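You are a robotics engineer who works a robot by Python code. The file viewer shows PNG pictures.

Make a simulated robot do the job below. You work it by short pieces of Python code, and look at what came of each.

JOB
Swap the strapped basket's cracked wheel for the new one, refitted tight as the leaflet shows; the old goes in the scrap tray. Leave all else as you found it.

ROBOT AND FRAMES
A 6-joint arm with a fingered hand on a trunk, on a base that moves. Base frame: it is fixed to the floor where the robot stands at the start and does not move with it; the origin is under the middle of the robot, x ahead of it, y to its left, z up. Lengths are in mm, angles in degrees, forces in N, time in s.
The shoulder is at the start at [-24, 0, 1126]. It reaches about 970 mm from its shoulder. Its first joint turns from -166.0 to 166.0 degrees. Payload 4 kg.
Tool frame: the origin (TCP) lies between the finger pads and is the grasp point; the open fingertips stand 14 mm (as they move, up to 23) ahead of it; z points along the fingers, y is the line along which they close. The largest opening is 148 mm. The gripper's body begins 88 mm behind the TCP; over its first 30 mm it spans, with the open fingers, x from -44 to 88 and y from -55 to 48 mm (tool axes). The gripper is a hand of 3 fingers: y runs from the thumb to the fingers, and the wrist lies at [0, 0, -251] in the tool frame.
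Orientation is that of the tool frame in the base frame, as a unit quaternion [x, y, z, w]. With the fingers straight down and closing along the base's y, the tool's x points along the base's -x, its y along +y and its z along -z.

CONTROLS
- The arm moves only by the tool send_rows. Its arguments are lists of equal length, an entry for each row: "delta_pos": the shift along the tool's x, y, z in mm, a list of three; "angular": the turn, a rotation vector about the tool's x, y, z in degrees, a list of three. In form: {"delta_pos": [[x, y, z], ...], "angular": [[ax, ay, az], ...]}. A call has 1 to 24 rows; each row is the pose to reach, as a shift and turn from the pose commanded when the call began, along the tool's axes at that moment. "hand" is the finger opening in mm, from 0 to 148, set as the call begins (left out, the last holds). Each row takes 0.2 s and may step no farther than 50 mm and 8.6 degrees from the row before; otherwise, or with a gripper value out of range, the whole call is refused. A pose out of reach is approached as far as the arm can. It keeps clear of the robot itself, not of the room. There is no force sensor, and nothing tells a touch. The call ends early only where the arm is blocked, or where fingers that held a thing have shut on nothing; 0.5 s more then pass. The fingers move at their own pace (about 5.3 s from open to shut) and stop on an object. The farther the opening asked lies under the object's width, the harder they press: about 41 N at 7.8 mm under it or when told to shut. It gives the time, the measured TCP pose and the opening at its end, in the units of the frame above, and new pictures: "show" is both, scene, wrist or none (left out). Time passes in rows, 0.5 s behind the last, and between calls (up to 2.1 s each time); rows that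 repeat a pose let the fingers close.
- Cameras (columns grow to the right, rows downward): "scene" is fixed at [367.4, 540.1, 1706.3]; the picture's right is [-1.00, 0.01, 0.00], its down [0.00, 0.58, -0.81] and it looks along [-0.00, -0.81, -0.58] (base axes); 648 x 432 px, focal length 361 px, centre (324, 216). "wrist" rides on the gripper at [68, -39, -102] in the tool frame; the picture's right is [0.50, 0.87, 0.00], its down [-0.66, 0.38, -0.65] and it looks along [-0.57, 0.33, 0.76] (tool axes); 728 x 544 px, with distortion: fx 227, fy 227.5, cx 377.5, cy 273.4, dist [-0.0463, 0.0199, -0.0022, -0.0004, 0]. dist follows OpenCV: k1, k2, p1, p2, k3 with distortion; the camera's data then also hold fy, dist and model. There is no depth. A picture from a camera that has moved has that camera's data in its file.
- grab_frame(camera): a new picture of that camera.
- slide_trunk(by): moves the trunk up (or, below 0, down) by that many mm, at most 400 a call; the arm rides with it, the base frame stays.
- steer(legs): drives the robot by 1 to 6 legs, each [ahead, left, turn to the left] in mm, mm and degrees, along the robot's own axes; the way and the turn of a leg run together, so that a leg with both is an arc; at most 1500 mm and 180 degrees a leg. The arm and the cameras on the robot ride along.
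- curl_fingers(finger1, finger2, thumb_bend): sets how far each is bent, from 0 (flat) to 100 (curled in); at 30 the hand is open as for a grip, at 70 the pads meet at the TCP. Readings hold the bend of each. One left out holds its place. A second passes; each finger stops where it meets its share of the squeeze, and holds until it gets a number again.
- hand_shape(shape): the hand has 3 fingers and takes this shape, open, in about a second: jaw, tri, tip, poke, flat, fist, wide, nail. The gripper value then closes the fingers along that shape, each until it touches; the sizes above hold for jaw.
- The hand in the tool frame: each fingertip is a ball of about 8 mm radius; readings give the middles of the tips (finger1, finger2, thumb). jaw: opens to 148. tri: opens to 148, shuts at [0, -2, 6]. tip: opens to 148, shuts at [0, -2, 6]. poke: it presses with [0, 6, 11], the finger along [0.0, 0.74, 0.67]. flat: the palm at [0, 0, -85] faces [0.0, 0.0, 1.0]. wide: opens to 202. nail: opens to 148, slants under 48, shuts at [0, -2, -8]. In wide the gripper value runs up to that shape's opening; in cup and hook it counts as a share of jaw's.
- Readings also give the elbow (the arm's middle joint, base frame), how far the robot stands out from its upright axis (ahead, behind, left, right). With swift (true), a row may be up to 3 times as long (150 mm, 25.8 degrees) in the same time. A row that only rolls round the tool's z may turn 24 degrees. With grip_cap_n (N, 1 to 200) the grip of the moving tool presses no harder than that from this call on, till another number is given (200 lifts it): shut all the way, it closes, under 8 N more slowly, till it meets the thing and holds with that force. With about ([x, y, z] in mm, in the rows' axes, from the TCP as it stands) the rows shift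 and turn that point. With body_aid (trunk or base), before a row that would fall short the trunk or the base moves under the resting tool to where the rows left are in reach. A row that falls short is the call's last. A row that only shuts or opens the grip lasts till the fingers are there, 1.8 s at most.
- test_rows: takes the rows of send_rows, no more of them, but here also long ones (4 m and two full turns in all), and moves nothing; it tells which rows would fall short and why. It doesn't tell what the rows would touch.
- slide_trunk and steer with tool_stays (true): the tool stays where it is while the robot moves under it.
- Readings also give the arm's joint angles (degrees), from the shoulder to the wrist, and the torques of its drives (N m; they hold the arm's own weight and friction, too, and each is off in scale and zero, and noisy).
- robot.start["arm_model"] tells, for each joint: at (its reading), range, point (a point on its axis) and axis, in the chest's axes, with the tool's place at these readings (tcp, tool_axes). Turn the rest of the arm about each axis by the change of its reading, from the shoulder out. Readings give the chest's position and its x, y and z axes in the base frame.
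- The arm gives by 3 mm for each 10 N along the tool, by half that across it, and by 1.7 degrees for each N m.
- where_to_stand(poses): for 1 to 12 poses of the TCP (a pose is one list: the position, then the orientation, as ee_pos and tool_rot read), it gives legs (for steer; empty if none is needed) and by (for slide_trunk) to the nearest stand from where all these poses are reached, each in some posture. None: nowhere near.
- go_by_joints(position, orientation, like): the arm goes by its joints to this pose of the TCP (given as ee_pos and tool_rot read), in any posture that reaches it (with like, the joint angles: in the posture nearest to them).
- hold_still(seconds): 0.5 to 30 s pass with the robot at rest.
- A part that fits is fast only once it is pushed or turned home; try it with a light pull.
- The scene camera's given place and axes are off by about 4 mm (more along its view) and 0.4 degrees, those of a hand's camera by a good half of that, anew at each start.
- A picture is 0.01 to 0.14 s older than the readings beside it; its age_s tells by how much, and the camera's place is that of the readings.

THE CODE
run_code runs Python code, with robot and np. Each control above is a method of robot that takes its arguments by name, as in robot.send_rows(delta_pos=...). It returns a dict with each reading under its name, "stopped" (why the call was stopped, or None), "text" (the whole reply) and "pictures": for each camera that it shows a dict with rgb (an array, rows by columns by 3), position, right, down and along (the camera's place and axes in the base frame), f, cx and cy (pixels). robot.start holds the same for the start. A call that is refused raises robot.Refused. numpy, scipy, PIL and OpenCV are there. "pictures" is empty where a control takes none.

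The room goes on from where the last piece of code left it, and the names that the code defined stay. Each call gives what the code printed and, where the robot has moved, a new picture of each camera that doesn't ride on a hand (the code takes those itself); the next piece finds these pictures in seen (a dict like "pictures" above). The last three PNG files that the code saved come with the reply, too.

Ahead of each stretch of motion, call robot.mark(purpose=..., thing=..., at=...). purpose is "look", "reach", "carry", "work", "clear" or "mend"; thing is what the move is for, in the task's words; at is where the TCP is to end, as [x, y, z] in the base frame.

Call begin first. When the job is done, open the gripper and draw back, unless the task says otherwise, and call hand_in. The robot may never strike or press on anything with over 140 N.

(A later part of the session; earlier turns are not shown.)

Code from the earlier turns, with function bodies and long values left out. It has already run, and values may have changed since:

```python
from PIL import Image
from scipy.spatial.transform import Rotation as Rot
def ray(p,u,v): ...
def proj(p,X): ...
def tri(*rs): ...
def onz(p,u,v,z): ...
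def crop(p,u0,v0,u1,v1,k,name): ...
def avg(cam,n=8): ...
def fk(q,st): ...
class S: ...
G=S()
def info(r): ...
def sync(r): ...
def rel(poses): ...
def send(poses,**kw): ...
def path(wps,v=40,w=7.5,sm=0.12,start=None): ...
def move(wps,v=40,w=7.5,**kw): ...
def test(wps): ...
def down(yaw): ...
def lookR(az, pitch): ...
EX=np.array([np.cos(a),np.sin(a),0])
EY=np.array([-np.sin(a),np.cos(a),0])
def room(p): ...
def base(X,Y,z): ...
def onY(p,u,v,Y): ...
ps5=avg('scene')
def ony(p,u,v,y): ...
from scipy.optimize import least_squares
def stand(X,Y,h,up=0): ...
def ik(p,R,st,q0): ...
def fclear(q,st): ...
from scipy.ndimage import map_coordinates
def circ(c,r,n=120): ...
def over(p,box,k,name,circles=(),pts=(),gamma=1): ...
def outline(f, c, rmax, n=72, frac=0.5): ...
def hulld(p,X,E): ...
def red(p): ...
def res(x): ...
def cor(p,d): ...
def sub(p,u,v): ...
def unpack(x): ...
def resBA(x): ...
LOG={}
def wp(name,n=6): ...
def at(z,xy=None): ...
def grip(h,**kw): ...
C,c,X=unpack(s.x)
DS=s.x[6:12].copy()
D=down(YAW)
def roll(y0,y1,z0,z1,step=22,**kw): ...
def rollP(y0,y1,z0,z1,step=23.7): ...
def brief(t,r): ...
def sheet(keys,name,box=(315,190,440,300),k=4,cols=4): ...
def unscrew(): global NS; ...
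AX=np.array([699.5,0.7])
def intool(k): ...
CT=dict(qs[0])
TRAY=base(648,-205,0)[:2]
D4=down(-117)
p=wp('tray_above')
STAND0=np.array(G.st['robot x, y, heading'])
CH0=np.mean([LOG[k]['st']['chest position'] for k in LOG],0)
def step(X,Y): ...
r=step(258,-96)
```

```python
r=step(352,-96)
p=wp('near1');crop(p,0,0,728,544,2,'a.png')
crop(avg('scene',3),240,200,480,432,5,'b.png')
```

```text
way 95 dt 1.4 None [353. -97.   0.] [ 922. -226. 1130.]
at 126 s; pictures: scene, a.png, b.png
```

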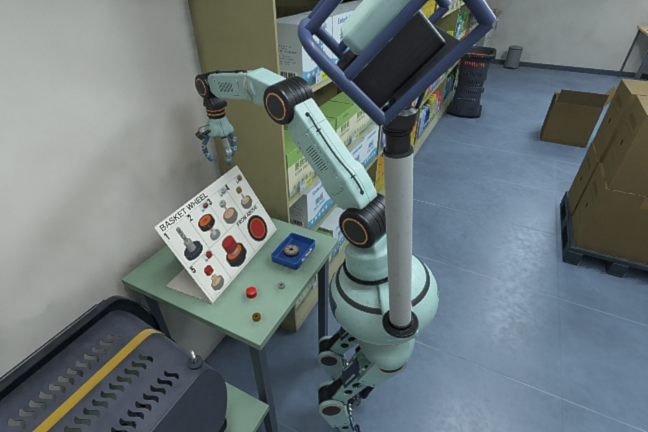

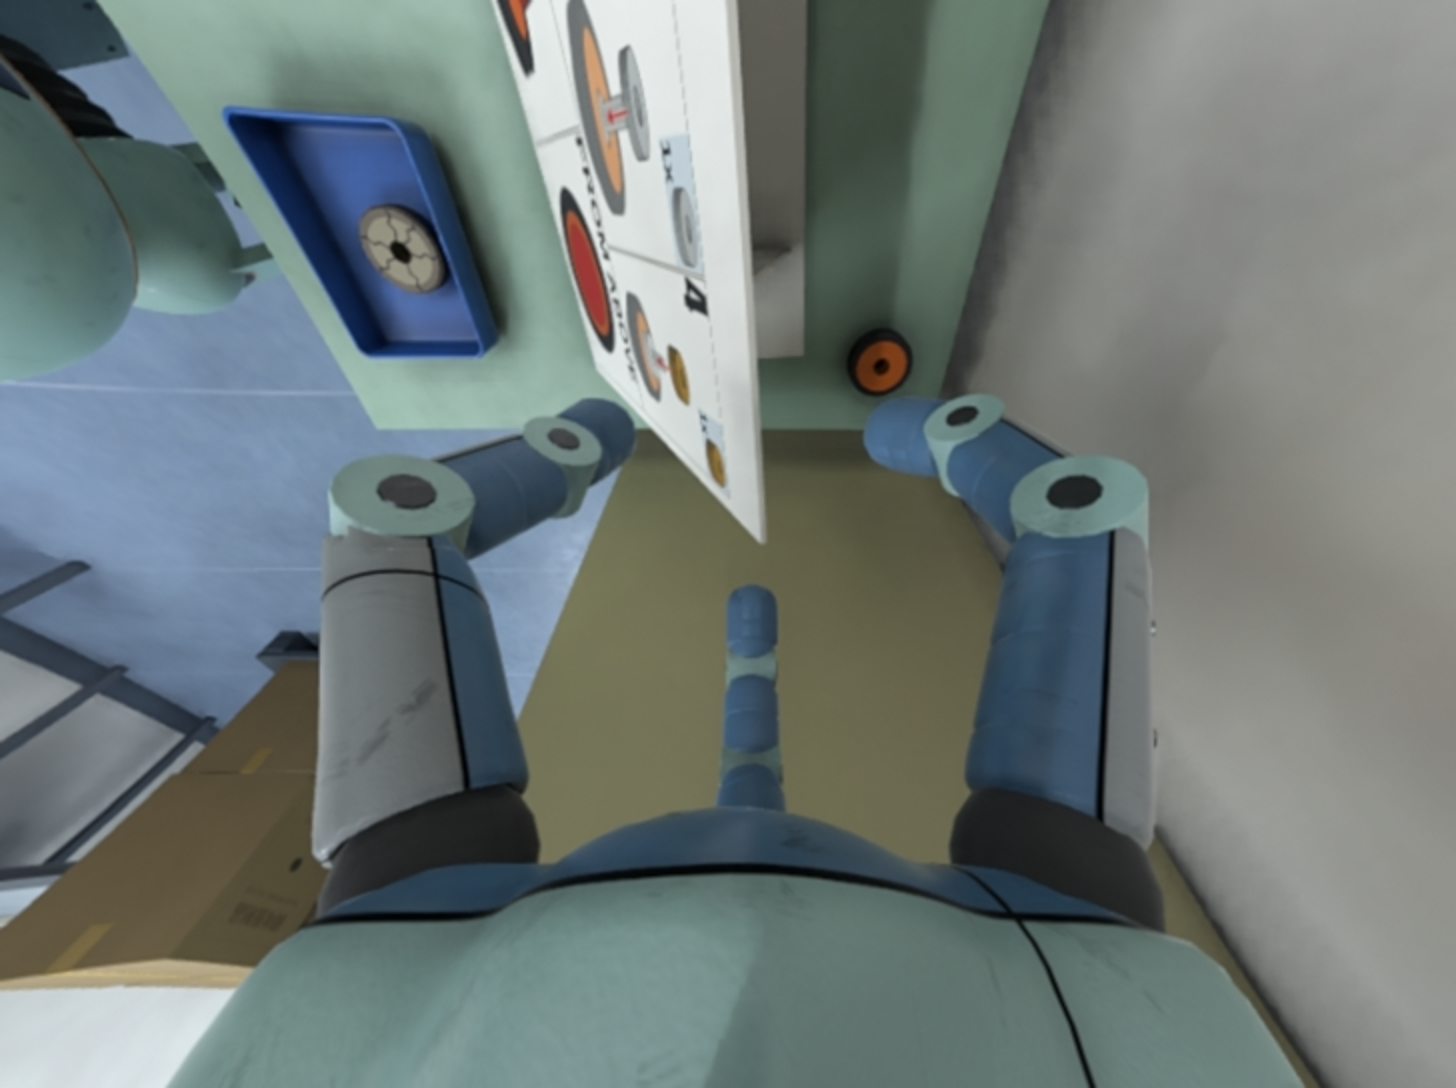

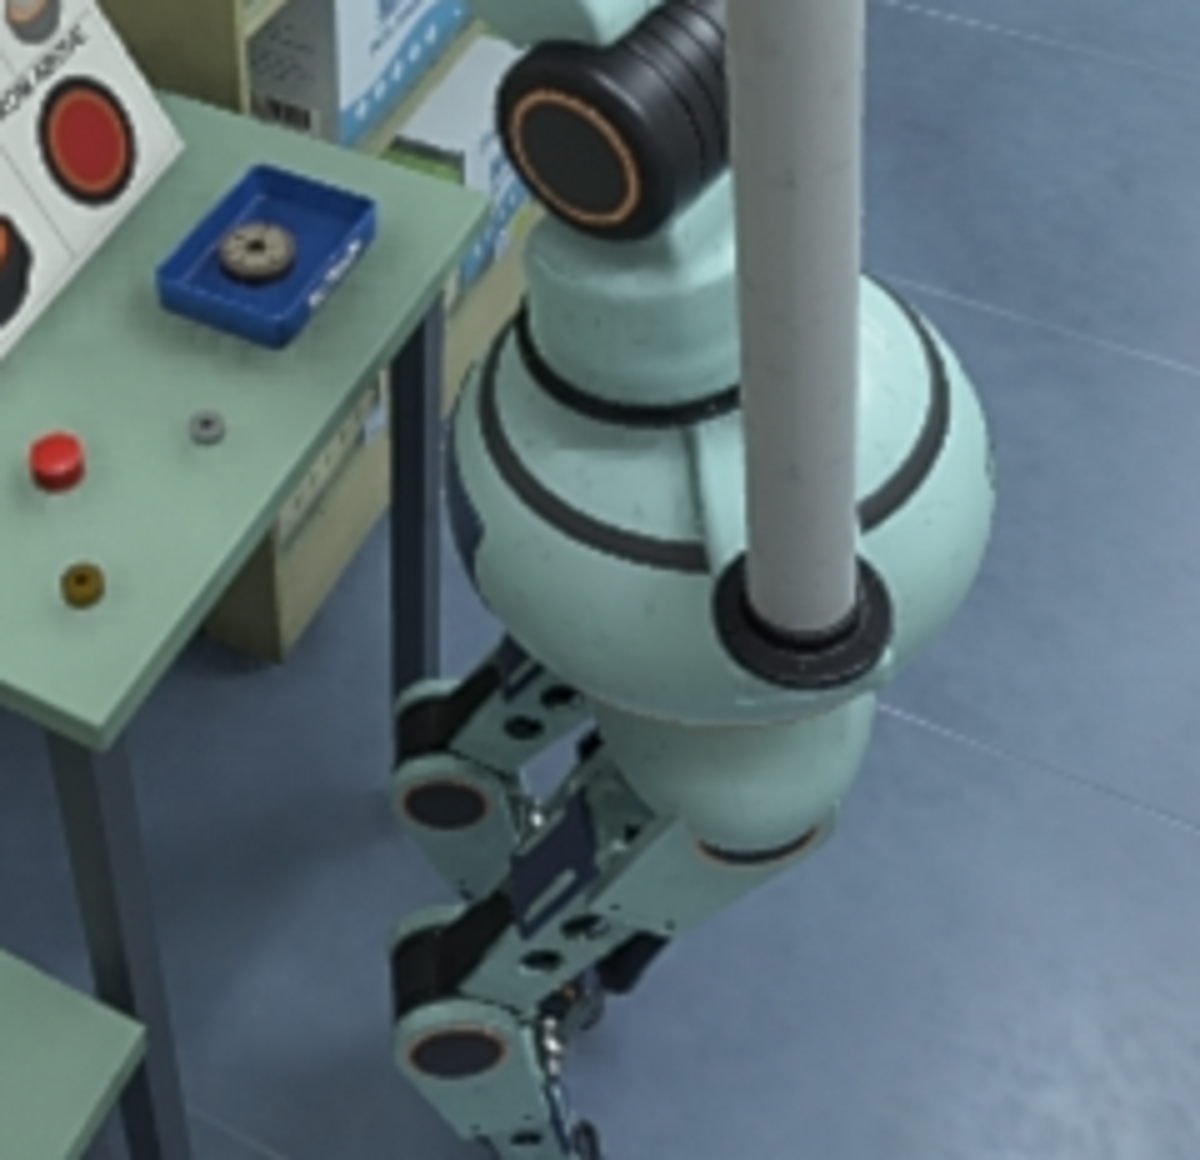

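```python
def org(p):
    a=p['rgb'].astype(float);return a[...,0]-a[...,2]
def ring(f,c,r0,r1,sign=-1,n=60,angs=None):
    out=[];rr=np.arange(r0,r1,.1)
    from scipy.ndimage import gaussian_filter1d
    for t in (np.linspace(0,2*np.pi,n,endpoint=False) if angs is None else angs):
        v=map_coordinates(f,[c[1]+rr*np.sin(t),c[0]+rr*np.cos(t)],order=1)
        j=np.argmax(sign*gaussian_filter1d(v,7,order=1));out.append([c[0]+rr[j]*np.cos(t),c[1]+rr[j]*np.sin(t)])
    return np.array(out)
def fitz(p,E,z):
    Q=[]
    for u,v in E:
        o,d=ray(p,u,v);Q.append((o+d*(z-o[2])/d[2])[:2])
    Q=np.array(Q);s=least_squares(lambda x:np.linalg.norm(Q-x[:2],axis=1)-x[2],[*Q.mean(0),10],loss='cauchy',f_scale=.3)
    return s.x.round(2),round(float(np.median(abs(s.fun))),2)
E=ring(org(p),[440,183],7,20);x,e=fitz(p,E,818);print(x,e,room([*x[:2],0]));NEW=x[:2]
t=tri(ray(p,765/2,543/2),ray(C['s'],710/3-.33,495/3-.33),ray(C['w5'],983/2,736/2));print('TR',room(t[0]),t[1]);TR=t[0]+EX*3
print('wall',[room(onY(p,u/2,v/2,-402)) for u,v in [(1000,565),(1200,905),(1380,1080)]],'plate',room(onz(p,804/2,355/2,805)))
for X_,Y_ in [(405,-140),(410,-150),(415,-155)]:
    st=stand(X_,Y_,0)
    for z in (816,900,1000,1100):
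        q,e=ik(at(z,NEW),D,st,[40,40,0,80,0,50,15]);print(X_,Y_,z,q.round(),round(e,1),round(fclear(q,st)))
def onX(p,u,v,X):
    o,d=ray(p,u,v);return o+d*(X-o@EX)/(d@EX)
print('pelvis',[room(onY(p,u/2,v/2,-70)) for u,v in [(0,10),(45,105),(100,190),(135,265)]],[room(onY(C['s'],240+u/5,200+v/5,-70)) for u,v in [(475,365),(447,420),(448,480)]])
```

```text
[ 791.9  -733.22   22.44] 0.08 [1038. -294.    0.]
TR [ 926. -294. 1064.] [2.7, 3.7, 5.8]
wall [array([1127., -402.,  966.]), array([1126., -402., 1190.]), array([1147., -402., 1233.])] plate [ 970. -289.  805.]
405 -140 816 [39. 63.  0. 55.  6. 56. 15.] 0.0 65
405 -140 900 [40. 55.  0. 56.  5. 63. 15.] 0.0 128
405 -140 1000 [40. 49.  0. 51.  5. 74. 15.] 0.0 211
405 -140 1100 [41. 48.  0. 36.  5. 90. 16.] 0.0 288
410 -150 816 [38. 61.  0. 58.  6. 55. 16.] 0.0 67
410 -150 900 [39. 54.  0. 59.  5. 62. 16.] 0.0 130
410 -150 1000 [40. 48.  0. 54.  5. 73. 16.] 0.0 212
410 -150 1100 [40. 46.  0. 41.  5. 87. 17.] 0.0 292
415 -155 816 [38. 60.  0. 60.  6. 54. 16.] 0.0 69
415 -155 900 [39. 53.  0. 61.  5. 60. 16.] 0.0 131
415 -155 1000 [39. 46.  0. 57.  5. 71. 16.] 0.0 213
415 -155 1100 [40. 44.  0. 44.  5. 86. 17.] 0.0 294
pelvis [array([ 83., -70., 428.]), array([-3861.,   -70., -3150.]), array([2159.,  -70., 2338.]), array([1453.,  -70., 1687.])] [array([405., -70., 926.]), array([423., -70., 870.]), array([422., -70., 816.])]
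at 126 s; pictures: none, as the robot has not moved
```

```python
r=step(410,-152)
D5=down(-122)
P=path([(base(1028,-292,1100),D5),(base(1034,-294,980),D5),(at(880,NEW),D5)],v=30)
t=robot.test_rows(**rel(P+[(at(815,NEW),D5)]))['text'];print(t)
if r['stopped'] is None and t.startswith('every'):
    r=send(P);brief('gap',r)
    p=wp('new_above');over(p,(0,0,728,544),2,'a.png',[(at(818,NEW),22)])
    crop(avg('scene',3),130,80,330,280,6,'b.png')
```

```text
way 79 dt 3.2 stopped in leg 1: the robot was blocked (the scanner: something stands in the base's way); the commanded pose is now the measured one [ 371. -116.    0.] [ 942. -246. 1129.]
would fall short: row 4 (row 4: the arm is stretched; short by 8.0 mm and 2.0 degrees; another posture of the arm reaches the last pose; with body_aid the robot looks for a place from which the rows are in reach)
fingertips at the last pose, as now bent (base frame): [[832.0, -713.0, 810.0], [792.0, -778.0, 810.0], [756.0, -710.0, 810.0]]
at 129 s; pictures: scene
```

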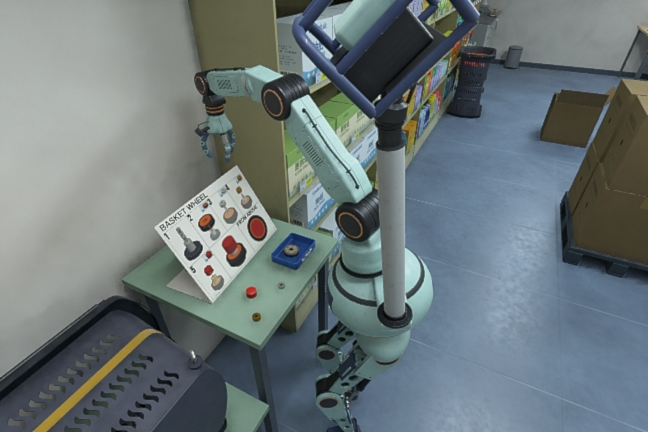

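```python
print(G.st['text'])
sc=C['s'];o=np.array([sc['position']@EX,sc['position']@EY])
def azs(u,v):
    d=ray(sc,240+u/5-.5,200+v/5-.5)[1];return np.arctan2(d@EY,d@EX)
A=[np.mean([azs(*q) for q in e]) for e in [[(390,380),(393,670)],[(423,380),(421,670)],[(443,380),(440,670)],[(50,750),(125,1150)],[(97,750),(165,1150)],[(127,750),(192,1150)]]]
def f(x):
    a,s=x[:2];Q=np.array([(526+a+s,-364+a+s),(526+a,-364+a+s),(526+a,-364+a),(526+a+s,174-a),(526+a,174-a),(526+a,174-a-s)])-o
    return (np.arctan2(Q[:,1],Q[:,0])+x[2]-A)*np.linalg.norm(Q,axis=1)
s=least_squares(f,[20,35,0]);print(s.x,s.fun.round(1))
a_,s_=s.x[:2];cn=np.array([526+a_,-364+a_+s_]);b_=np.array([*G.st['robot x, y, heading'][:2],0]);b_=np.array([b_@EX,b_@EY]);R_=np.linalg.norm(cn-b_);print(cn,b_,R_,'centre stand X',cn[0]-np.sqrt(R_**2-(cn[1]+95)**2))
for X_,Y_,h,up in [(371,-116,0,0),(393,-95,0,0),(393,-95,0,41),(393,-95,25,0),(393,-95,25,41)]:
    st=stand(X_,Y_,h,up);q,e=ik(at(816,NEW),D5,st,[40,40,0,80,0,50,15]);print(X_,Y_,h,up,q.round(),round(e,1),round(fclear(q,st)))
# forearm thickness from the side view
pts=fk([21.0,35.0,0.0,55.4,-3.3,40.7,87.0],{'chest axes':robot.start['chest axes'],'chest position':CH0})[2]
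ax=(pts[4]-pts[5])/np.linalg.norm(pts[4]-pts[5]);side=np.cross(ax,[0,0,1]);side/=np.linalg.norm(side);upv=np.cross(side,ax);print(side,upv)
over(cor(ps5,DS),(140,90,320,190),9,'a.png',[],[pts[5]+ax*t+side*30+upv*h for t in (0,60,100,140) for h in (-40,-30,0,30)])
```

```text
time_s: 129.4
ee_pos: [727.1, -647.0, 1129.1]
tool_rot: [0.958, 0.287, 0.0, 0.001]
grip_width: 71.1
shape: jaw
bend: [51.0, 51.0, 51.0]
fingertips: [[38.3, 21.6, 6.6], [-38.1, 22.2, 6.4], [-0.1, -43.9, 5.7]]
joint angles: [40.9, 30.8, 0.0, 63.6, 4.9, 79.7, 15.3]
joint torques: [1.16, -20.95, 0.05, -7.19, 0.1, -0.02, 0.06]
elbow: [463.7, -419.3, 1403.7]
trunk travel left (down, up): [-276.0, 41.0]
robot x, y, heading: [278.2, -271.7, 0.0]
stands out: [523.0, 277.0, 335.0, 447.0]
chest position: [226.9, -273.6, 1130.4]
chest axes: [[0.9913, 0.002, -0.1312], [-0.002, 1.0, 0.0], [0.1312, 0.0003, 0.9914]]
stopped in leg 1: the robot was blocked (the scanner: something stands in the base's way); the commanded pose is now the measured one
[21.8053733  33.79115657  0.01179315] [ 1.1 -2.   0.8 -1.7  2.7 -0.9]
[ 547.8053733  -308.40347013] [ 371.22723381 -115.78631559] 261.3067308149088 centre stand X 397.00694325422216
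371 -116 0 0 [ 40.  73.   0.  33.   5.  68. -10.] 0.0 45
393 -95 0 0 [ 42.  68.   0.  44.   6.  62. -13.] 0.0 56
393 -95 0 41 [ 42.  73.   0.  41.   6.  60. -13.] 0.0 59
393 -95 25 0 [ 67.  69.   0.  49.   8.  60. -14.] 0.0 61
393 -95 25 41 [ 66.  73.   0.  46.   8.  58. -13.] 0.0 64
[ 0.36145235  0.93239058 -0.        ] [ 0.12034774 -0.04665424  0.99163491]
at 129 s; pictures: a.png
```

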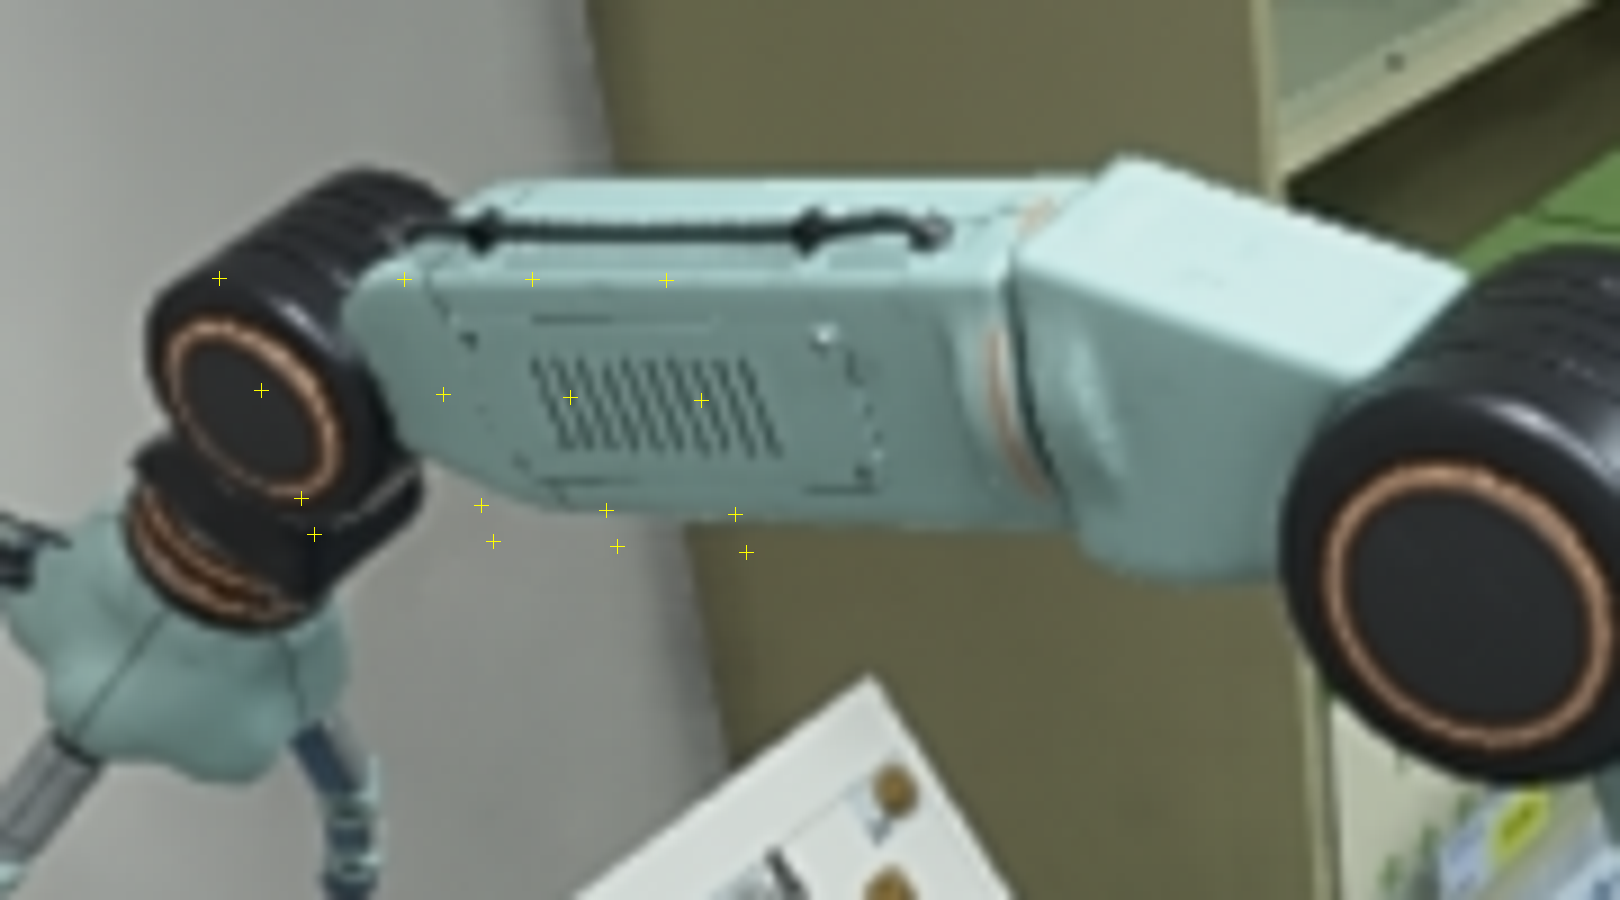

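```python
x,y,h=G.st['robot x, y, heading'];d1=base(379,-96,0)-[x,y,0];d2=base(394,-95.5,0)-base(379,-96,0)
r=robot.steer(legs=[[float(d1[0]),float(d1[1]),0],[float(d2[0]),float(d2[1]),0]]);sync(r)
print(r['stopped'],room([*r['robot x, y, heading'][:2],0]),room(r['ee_pos']))
q,e=ik(at(816,NEW),D5,r,[40,40,0,80,0,50,15]);print(q.round(),e,fclear(q,r))
P=path([(base(1003,-245,1105),down(-132)),(base(1024,-275,1000),D5),(at(880,NEW),D5)],v=30)
t=robot.test_rows(**rel(P+[(at(815,NEW),D5)]))['text'];print(t)
if fclear(q,r)>52 and t.startswith('every'):
    r=send(P);brief('gap',r)
    p=wp('new_above');over(p,(0,0,728,544),2,'a.png',[(at(818,NEW),22)])
    crop(avg('scene',3),130,80,330,280,6,'b.png')
```

```text
None [395. -93.   0.] [ 963. -226. 1130.]
[ 43.  68.   0.  46.   6.  61. -13.] 7.242618406777902e-11 57.83133867917964
every row is in reach
fingertips at the last pose, as now bent (base frame): [[832.0, -713.0, 809.0], [792.0, -778.0, 809.0], [756.0, -711.0, 809.0]]
gap None [793.4, -735.0, 879.1] 71.1 -13.2 [1.9, -26.53, 0.14, -6.83, 0.1, -0.12, 0.01] [[38.3, 21.6, 6.6], [-38.1, 22.2, 6.4], [-0.1, -43.9, 5.7]]
at 134 s; pictures: scene, a.png, b.png
```

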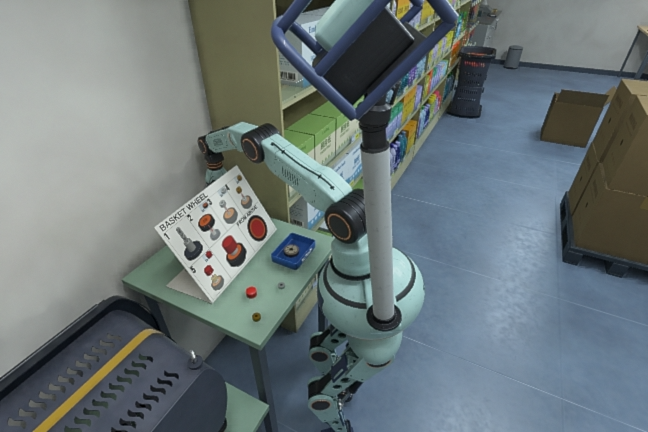

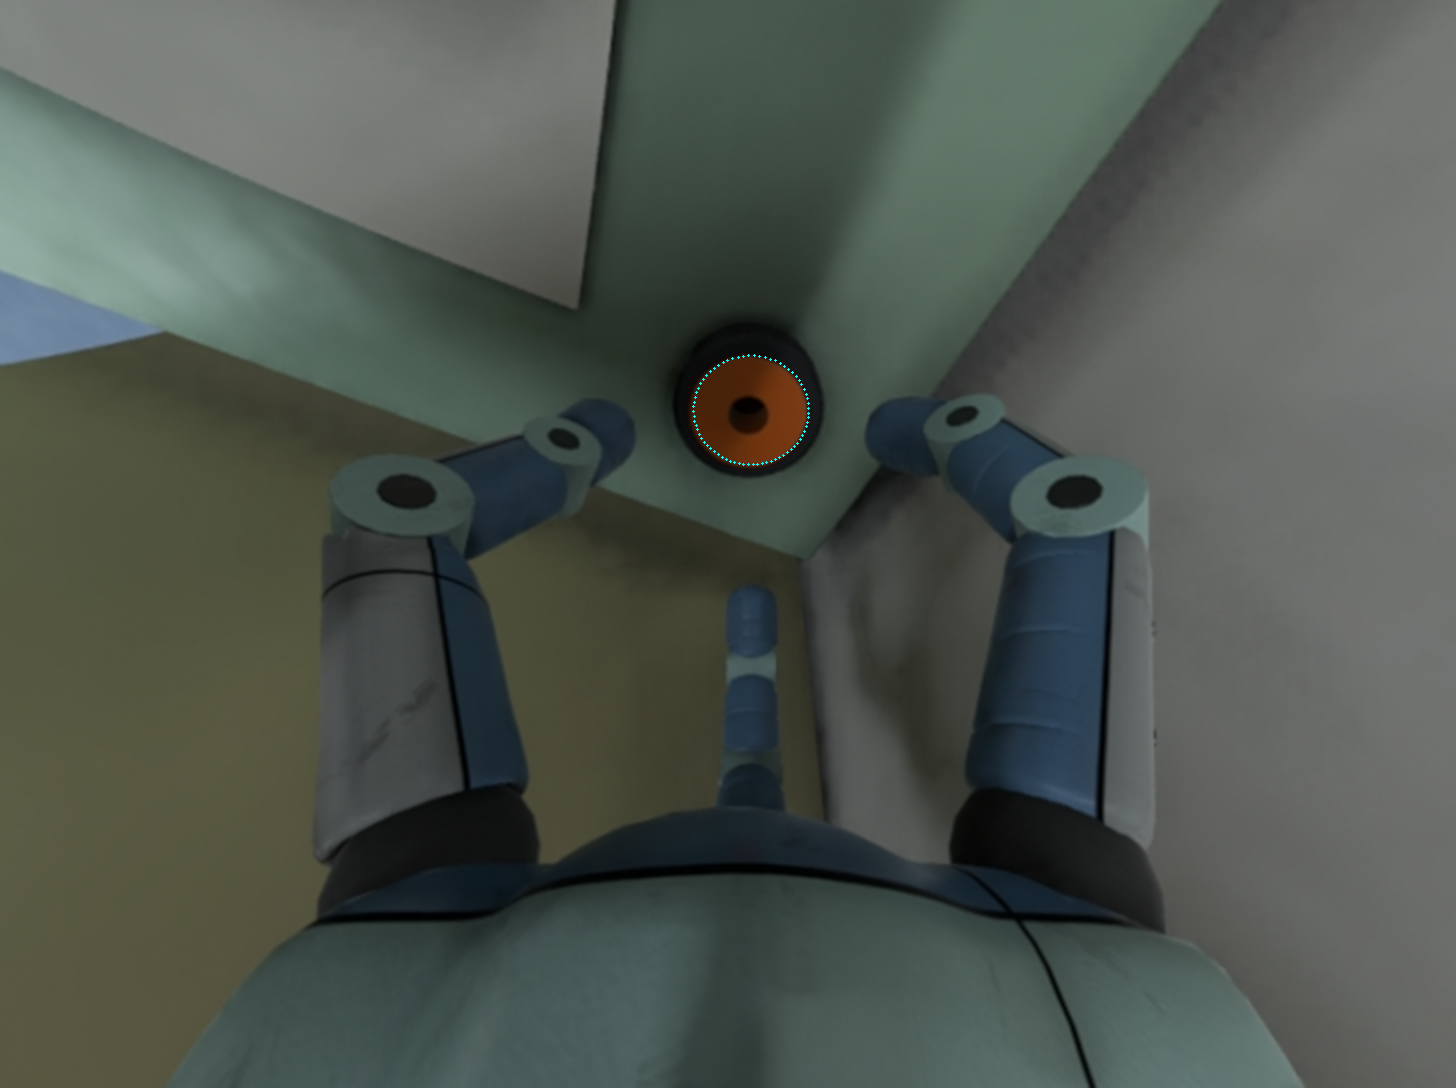

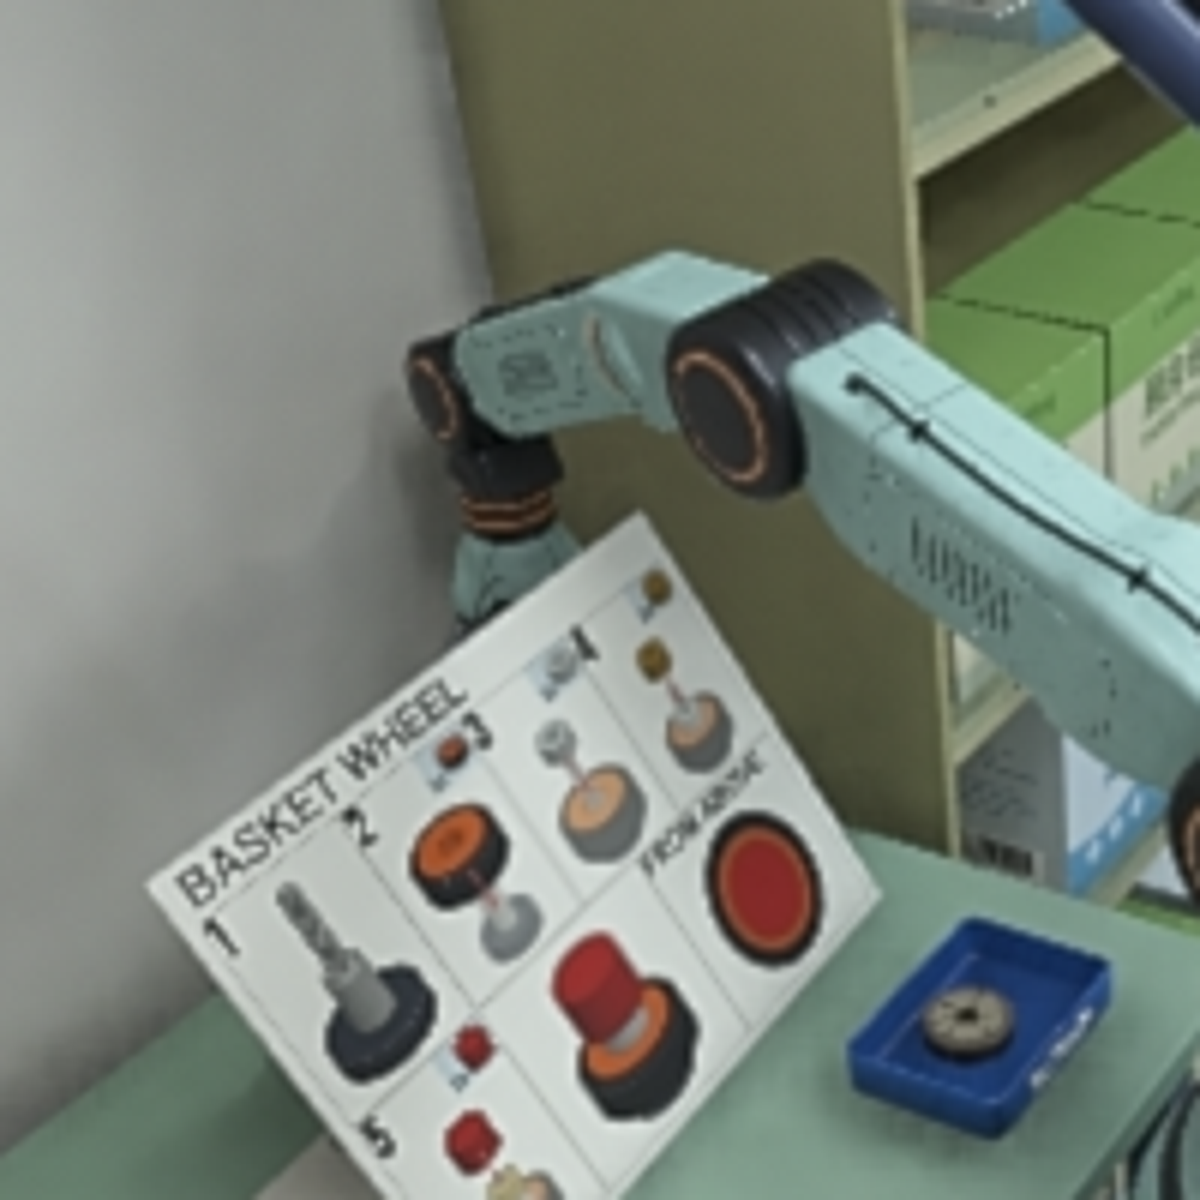

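```python
def gray(k): return LOG[k]['p']['rgb'].astype(float).mean(2)
def fitring(f,zt,r,c0=(0,0),sign=-1,w=3.,angs=None,it=2,fixr=False):
    # circle in the tool frame at depth zt: edge search along its projected normals
    from scipy.ndimage import gaussian_filter1d
    x=np.array([*c0,r],float)
    for _ in range(it):
        Q=[];rr=np.arange(-w,w,.04)+x[2]
        for t in (np.linspace(0,2*np.pi,60,endpoint=False) if angs is None else np.radians(angs)):
            X=np.stack([x[0]+rr*np.cos(t),x[1]+rr*np.sin(t),0*rr+zt],1);uv=proj(CT,X)
            v=gaussian_filter1d(map_coordinates(f,[uv[:,1],uv[:,0]],order=1),9,order=1,mode='nearest')*sign
            Q.append(X[np.argmax(v),:2])
        Q=np.array(Q)
        s=least_squares(lambda y:np.r_[np.linalg.norm(Q-y[:2],axis=1)-(r if fixr else y[2]),1e-4*(y[2]-r)],x,loss='cauchy',f_scale=.15);x=s.x;w=min(w,1.3)
    return x.round(2),round(float(np.median(abs(s.fun))),2)
for k,zt in [('wh_above',63.5),('spc_above',63.5),('wh_open',-2),('wh_grip',-3.5),('wh_lift',-3.5)]: print(k,fitring(gray(k),zt,21.3))
x,e=fitring(org(LOG['new_above']['p']),61.5,21.3,w=5);print('new',x,e)
```

```text
wh_above (array([-0.22,  0.53, 22.25]), 0.07)
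spc_above (array([-2.81,  0.54, 22.19]), 0.08)
wh_open (array([-0.86,  0.95, 22.2 ]), 0.09)
wh_grip (array([-1.4 ,  0.32, 22.27]), 0.06)
wh_lift (array([-1.6 ,  0.54, 22.28]), 0.05)
new [-0.61 -1.44 22.56] 0.06
at 134 s; pictures: none, as the robot has not moved
```

```python
GC=np.array([-1.5,.5])
NEW=NEW+D5.apply([1.2,-2.1,0])[:2]
r=send([(at(z,NEW),D5) for z in (870,853,837,826,820,817)]);brief('down',r);wp('new_open')
for zt in (-3,-1,1): print(zt,fitring(org(LOG['new_open']['p']),zt,22.3,w=4))
sheet(['wh_open','new_open'],'a.png',box=(275,140,475,330),k=4,cols=2)
crop(avg('scene',3),130,80,330,280,6,'b.png')
```

```text
down None [791.0, -732.0, 817.1] 71.1 -13.2 [1.71, -26.75, 0.15, -6.22, 0.09, -0.1, 0.04] [[38.3, 21.6, 6.6], [-38.1, 22.2, 6.4], [-0.1, -43.9, 5.7]]
-3 (array([-1.61,  0.9 , 22.21]), 0.05)
-1 (array([-2.96,  1.65, 22.65]), 0.04)
1 (array([-4.25,  2.38, 23.04]), 0.04)
at 135 s; pictures: scene, a.png, b.png
```

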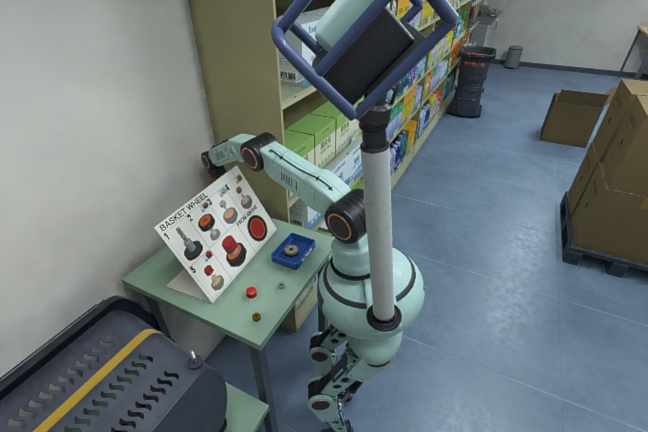

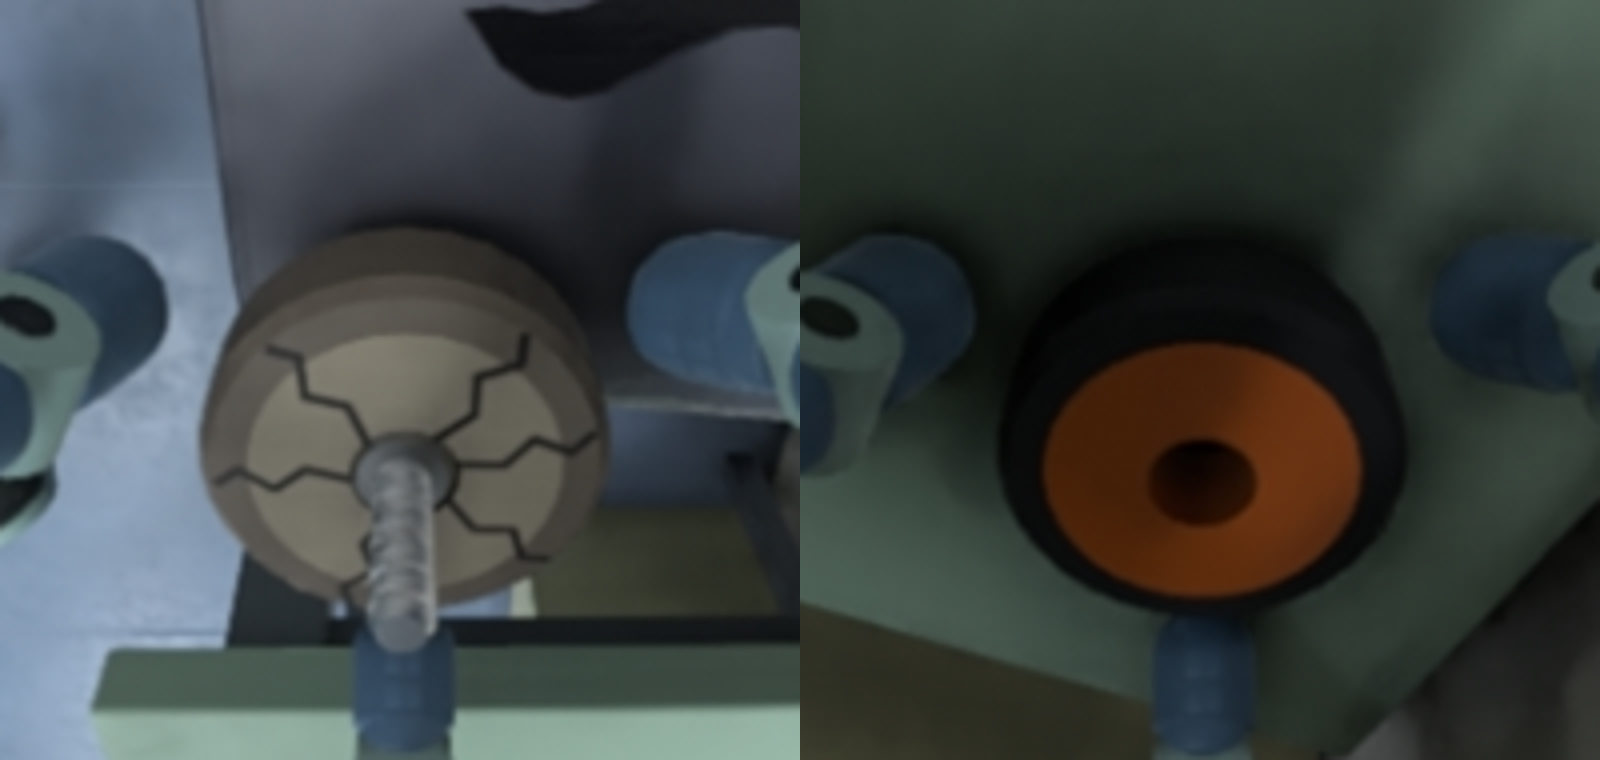

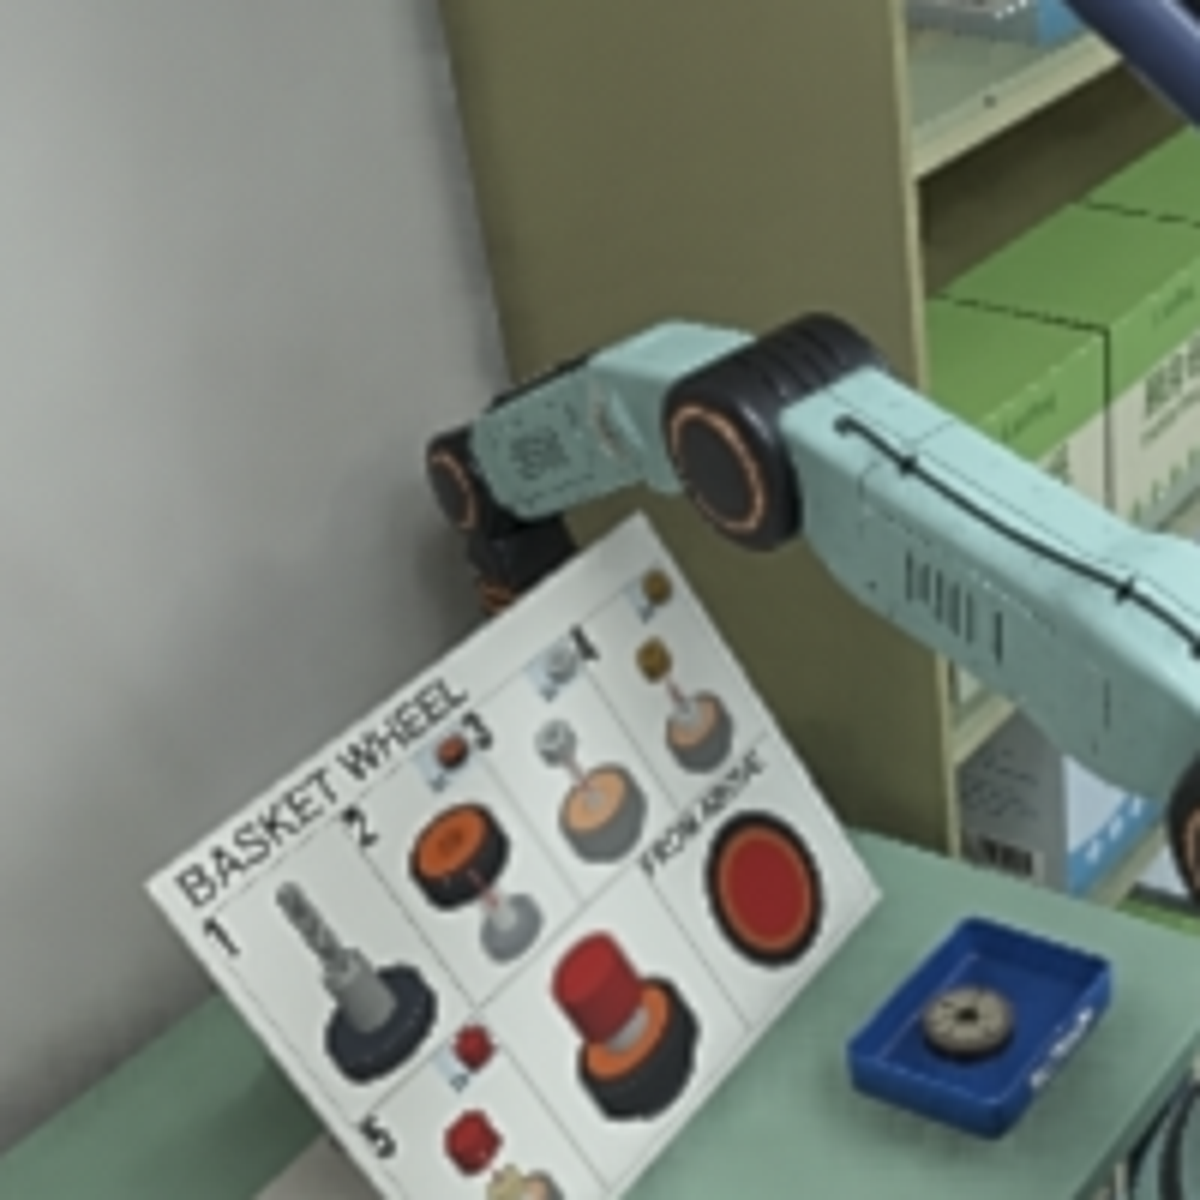

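```python
r=grip(46,grip_cap_n=24);brief('grip',r);wp('new_grip')
x,e=fitring(org(LOG['new_grip']['p']),-4,22.3);print(x,e)
assert 50<r['grip_width']<60 and np.linalg.norm(x[:2]-GC)<2
robot.mark(purpose='carry',thing='new wheel',at=at(868).tolist())
P=[(at(z,NEW),D5) for z in (823,836,858)]
P+=path([(at(890,NEW),D5),(base(1024,-275,1000),D5),(base(1005,-245,1110),down(-128)),(base(975,-180,1140),down(-135)),(base(851,225,1135),D)],v=45,start=P[-1])
print(len(P),robot.test_rows(**rel(P))['text'])
r=send(P);brief('out',r);wp('new_out');print(fitring(org(LOG['new_out']['p']),-4,22.3))
assert r['stopped'] is None and r['grip_width']>50
x,y,h=r['robot x, y, heading'];d=Rot.from_euler('z',-h,degrees=True).apply([STAND0[0]-x,STAND0[1]-y,0])
r=robot.steer(legs=[[float(d[0]),float(d[1]),float(-h)]]);sync(r);info(r);print(r['chest position'])
p=wp('new_back');crop(p,0,0,728,544,2,'a.png')
```

```text
grip None [791.0, -732.0, 816.8] 52.6 -13.2 [1.68, -26.88, 0.16, -6.82, 0.08, -0.03, 0.02] [[28.5, 17.6, 5.1], [-29.8, 17.1, 5.1], [-0.4, -31.7, 5.4]]
[-1.77  1.87 22.24] 0.08
21 every row is in reach
fingertips at the last pose, as now bent (base frame): [[895.0, -185.0, 1129.0], [845.0, -217.0, 1129.0], [844.0, -159.0, 1129.0]]
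out None [860.8, -188.1, 1135.0] 52.6 65.1 [-1.36, -20.62, 0.27, -7.29, 0.03, -0.14, 0.07] [[28.5, 17.6, 5.1], [-29.8, 17.1, 5.1], [-0.4, -31.7, 5.4]]
(array([-1.68,  1.86, 22.21]), 0.07)
{'stopped': None, 'time_s': 144.2, 'ee_pos': [698.8, -6.3, 1133.1], 'tool_rot': [0.958, 0.287, 0.0, 0.0], 'grip_width': 52.5, 'fingertips': [[28.5, 17.6, 5.1], [-28.6, 16.7, 5.0], [-0.4, -31.7, 5.4]], 'joint angles': [-8.1, 25.3, 0.0, 69.5, -1.0, 77.5, 65.2], 'joint torques': [-0.73, -19.95, 0.08, -7.54, 0.2, 0.03, 0.0], 'robot x, y, heading': [141.3, -79.9, 0.3]}
[93.4, -83.4, 1129.5]
at 144 s; pictures: scene, a.png
```

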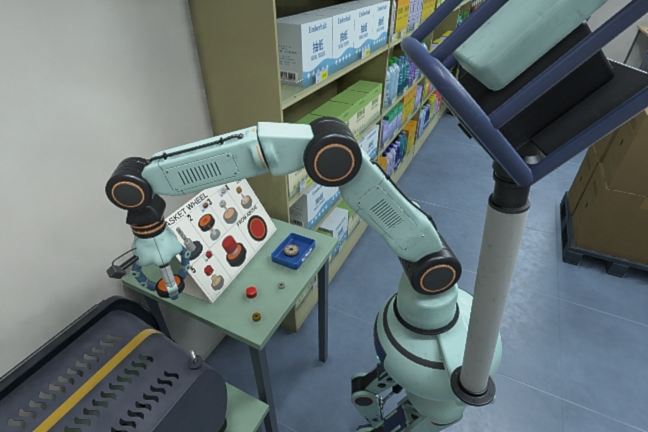

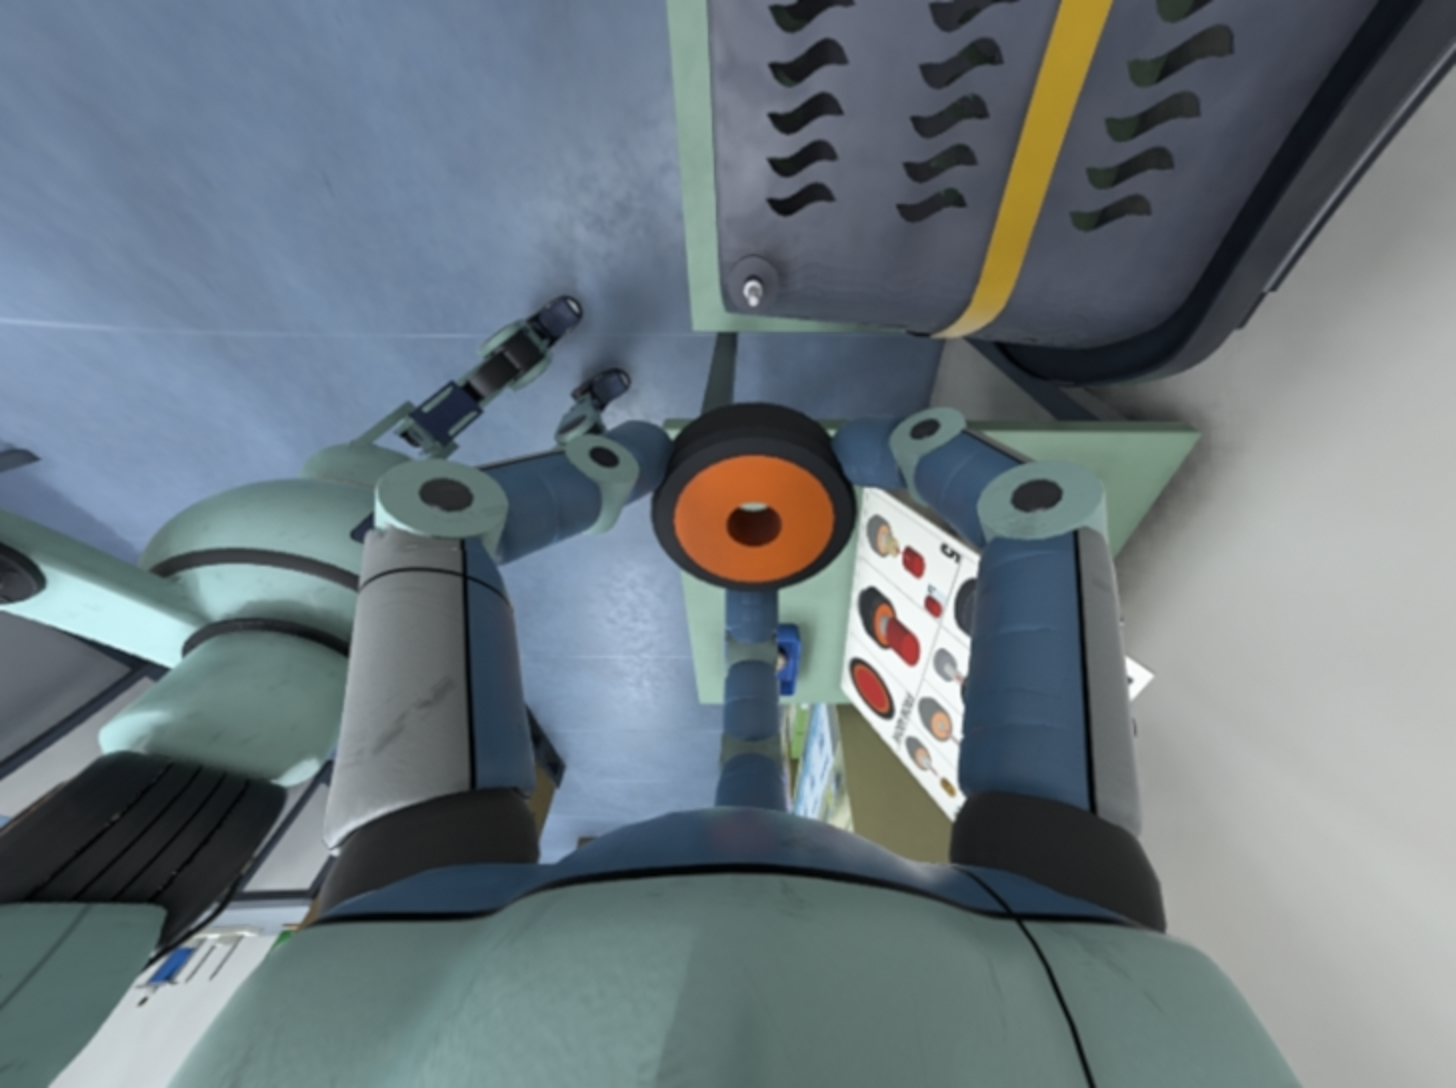

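```python
G.p[2]=1134.5
WH=AX-D.apply([-.2,1.4,0])[:2]
r=move([(at(923,WH),D)],v=40);brief('above',r);wp('new_over')
sheet(['wh_lift','new_over'],'a.png',box=(275,100,475,330),k=4,cols=2)
a=LOG['wh_lift']['p']['rgb'];b=LOG['new_over']['p']['rgb']
Image.fromarray(np.dstack([a[...,1],b[...,1],b[...,1]])).resize((1456,1088),Image.BICUBIC).save('b.png')
```

```text
above None [696.7, 5.0, 920.6] 52.6 66.3 [-1.0, -22.7, 0.15, -6.07, 0.1, -0.14, 0.03] [[28.5, 17.6, 5.1], [-30.3, 17.1, 5.3], [-0.4, -31.7, 5.4]]
at 146 s; pictures: scene, a.png, b.png
```

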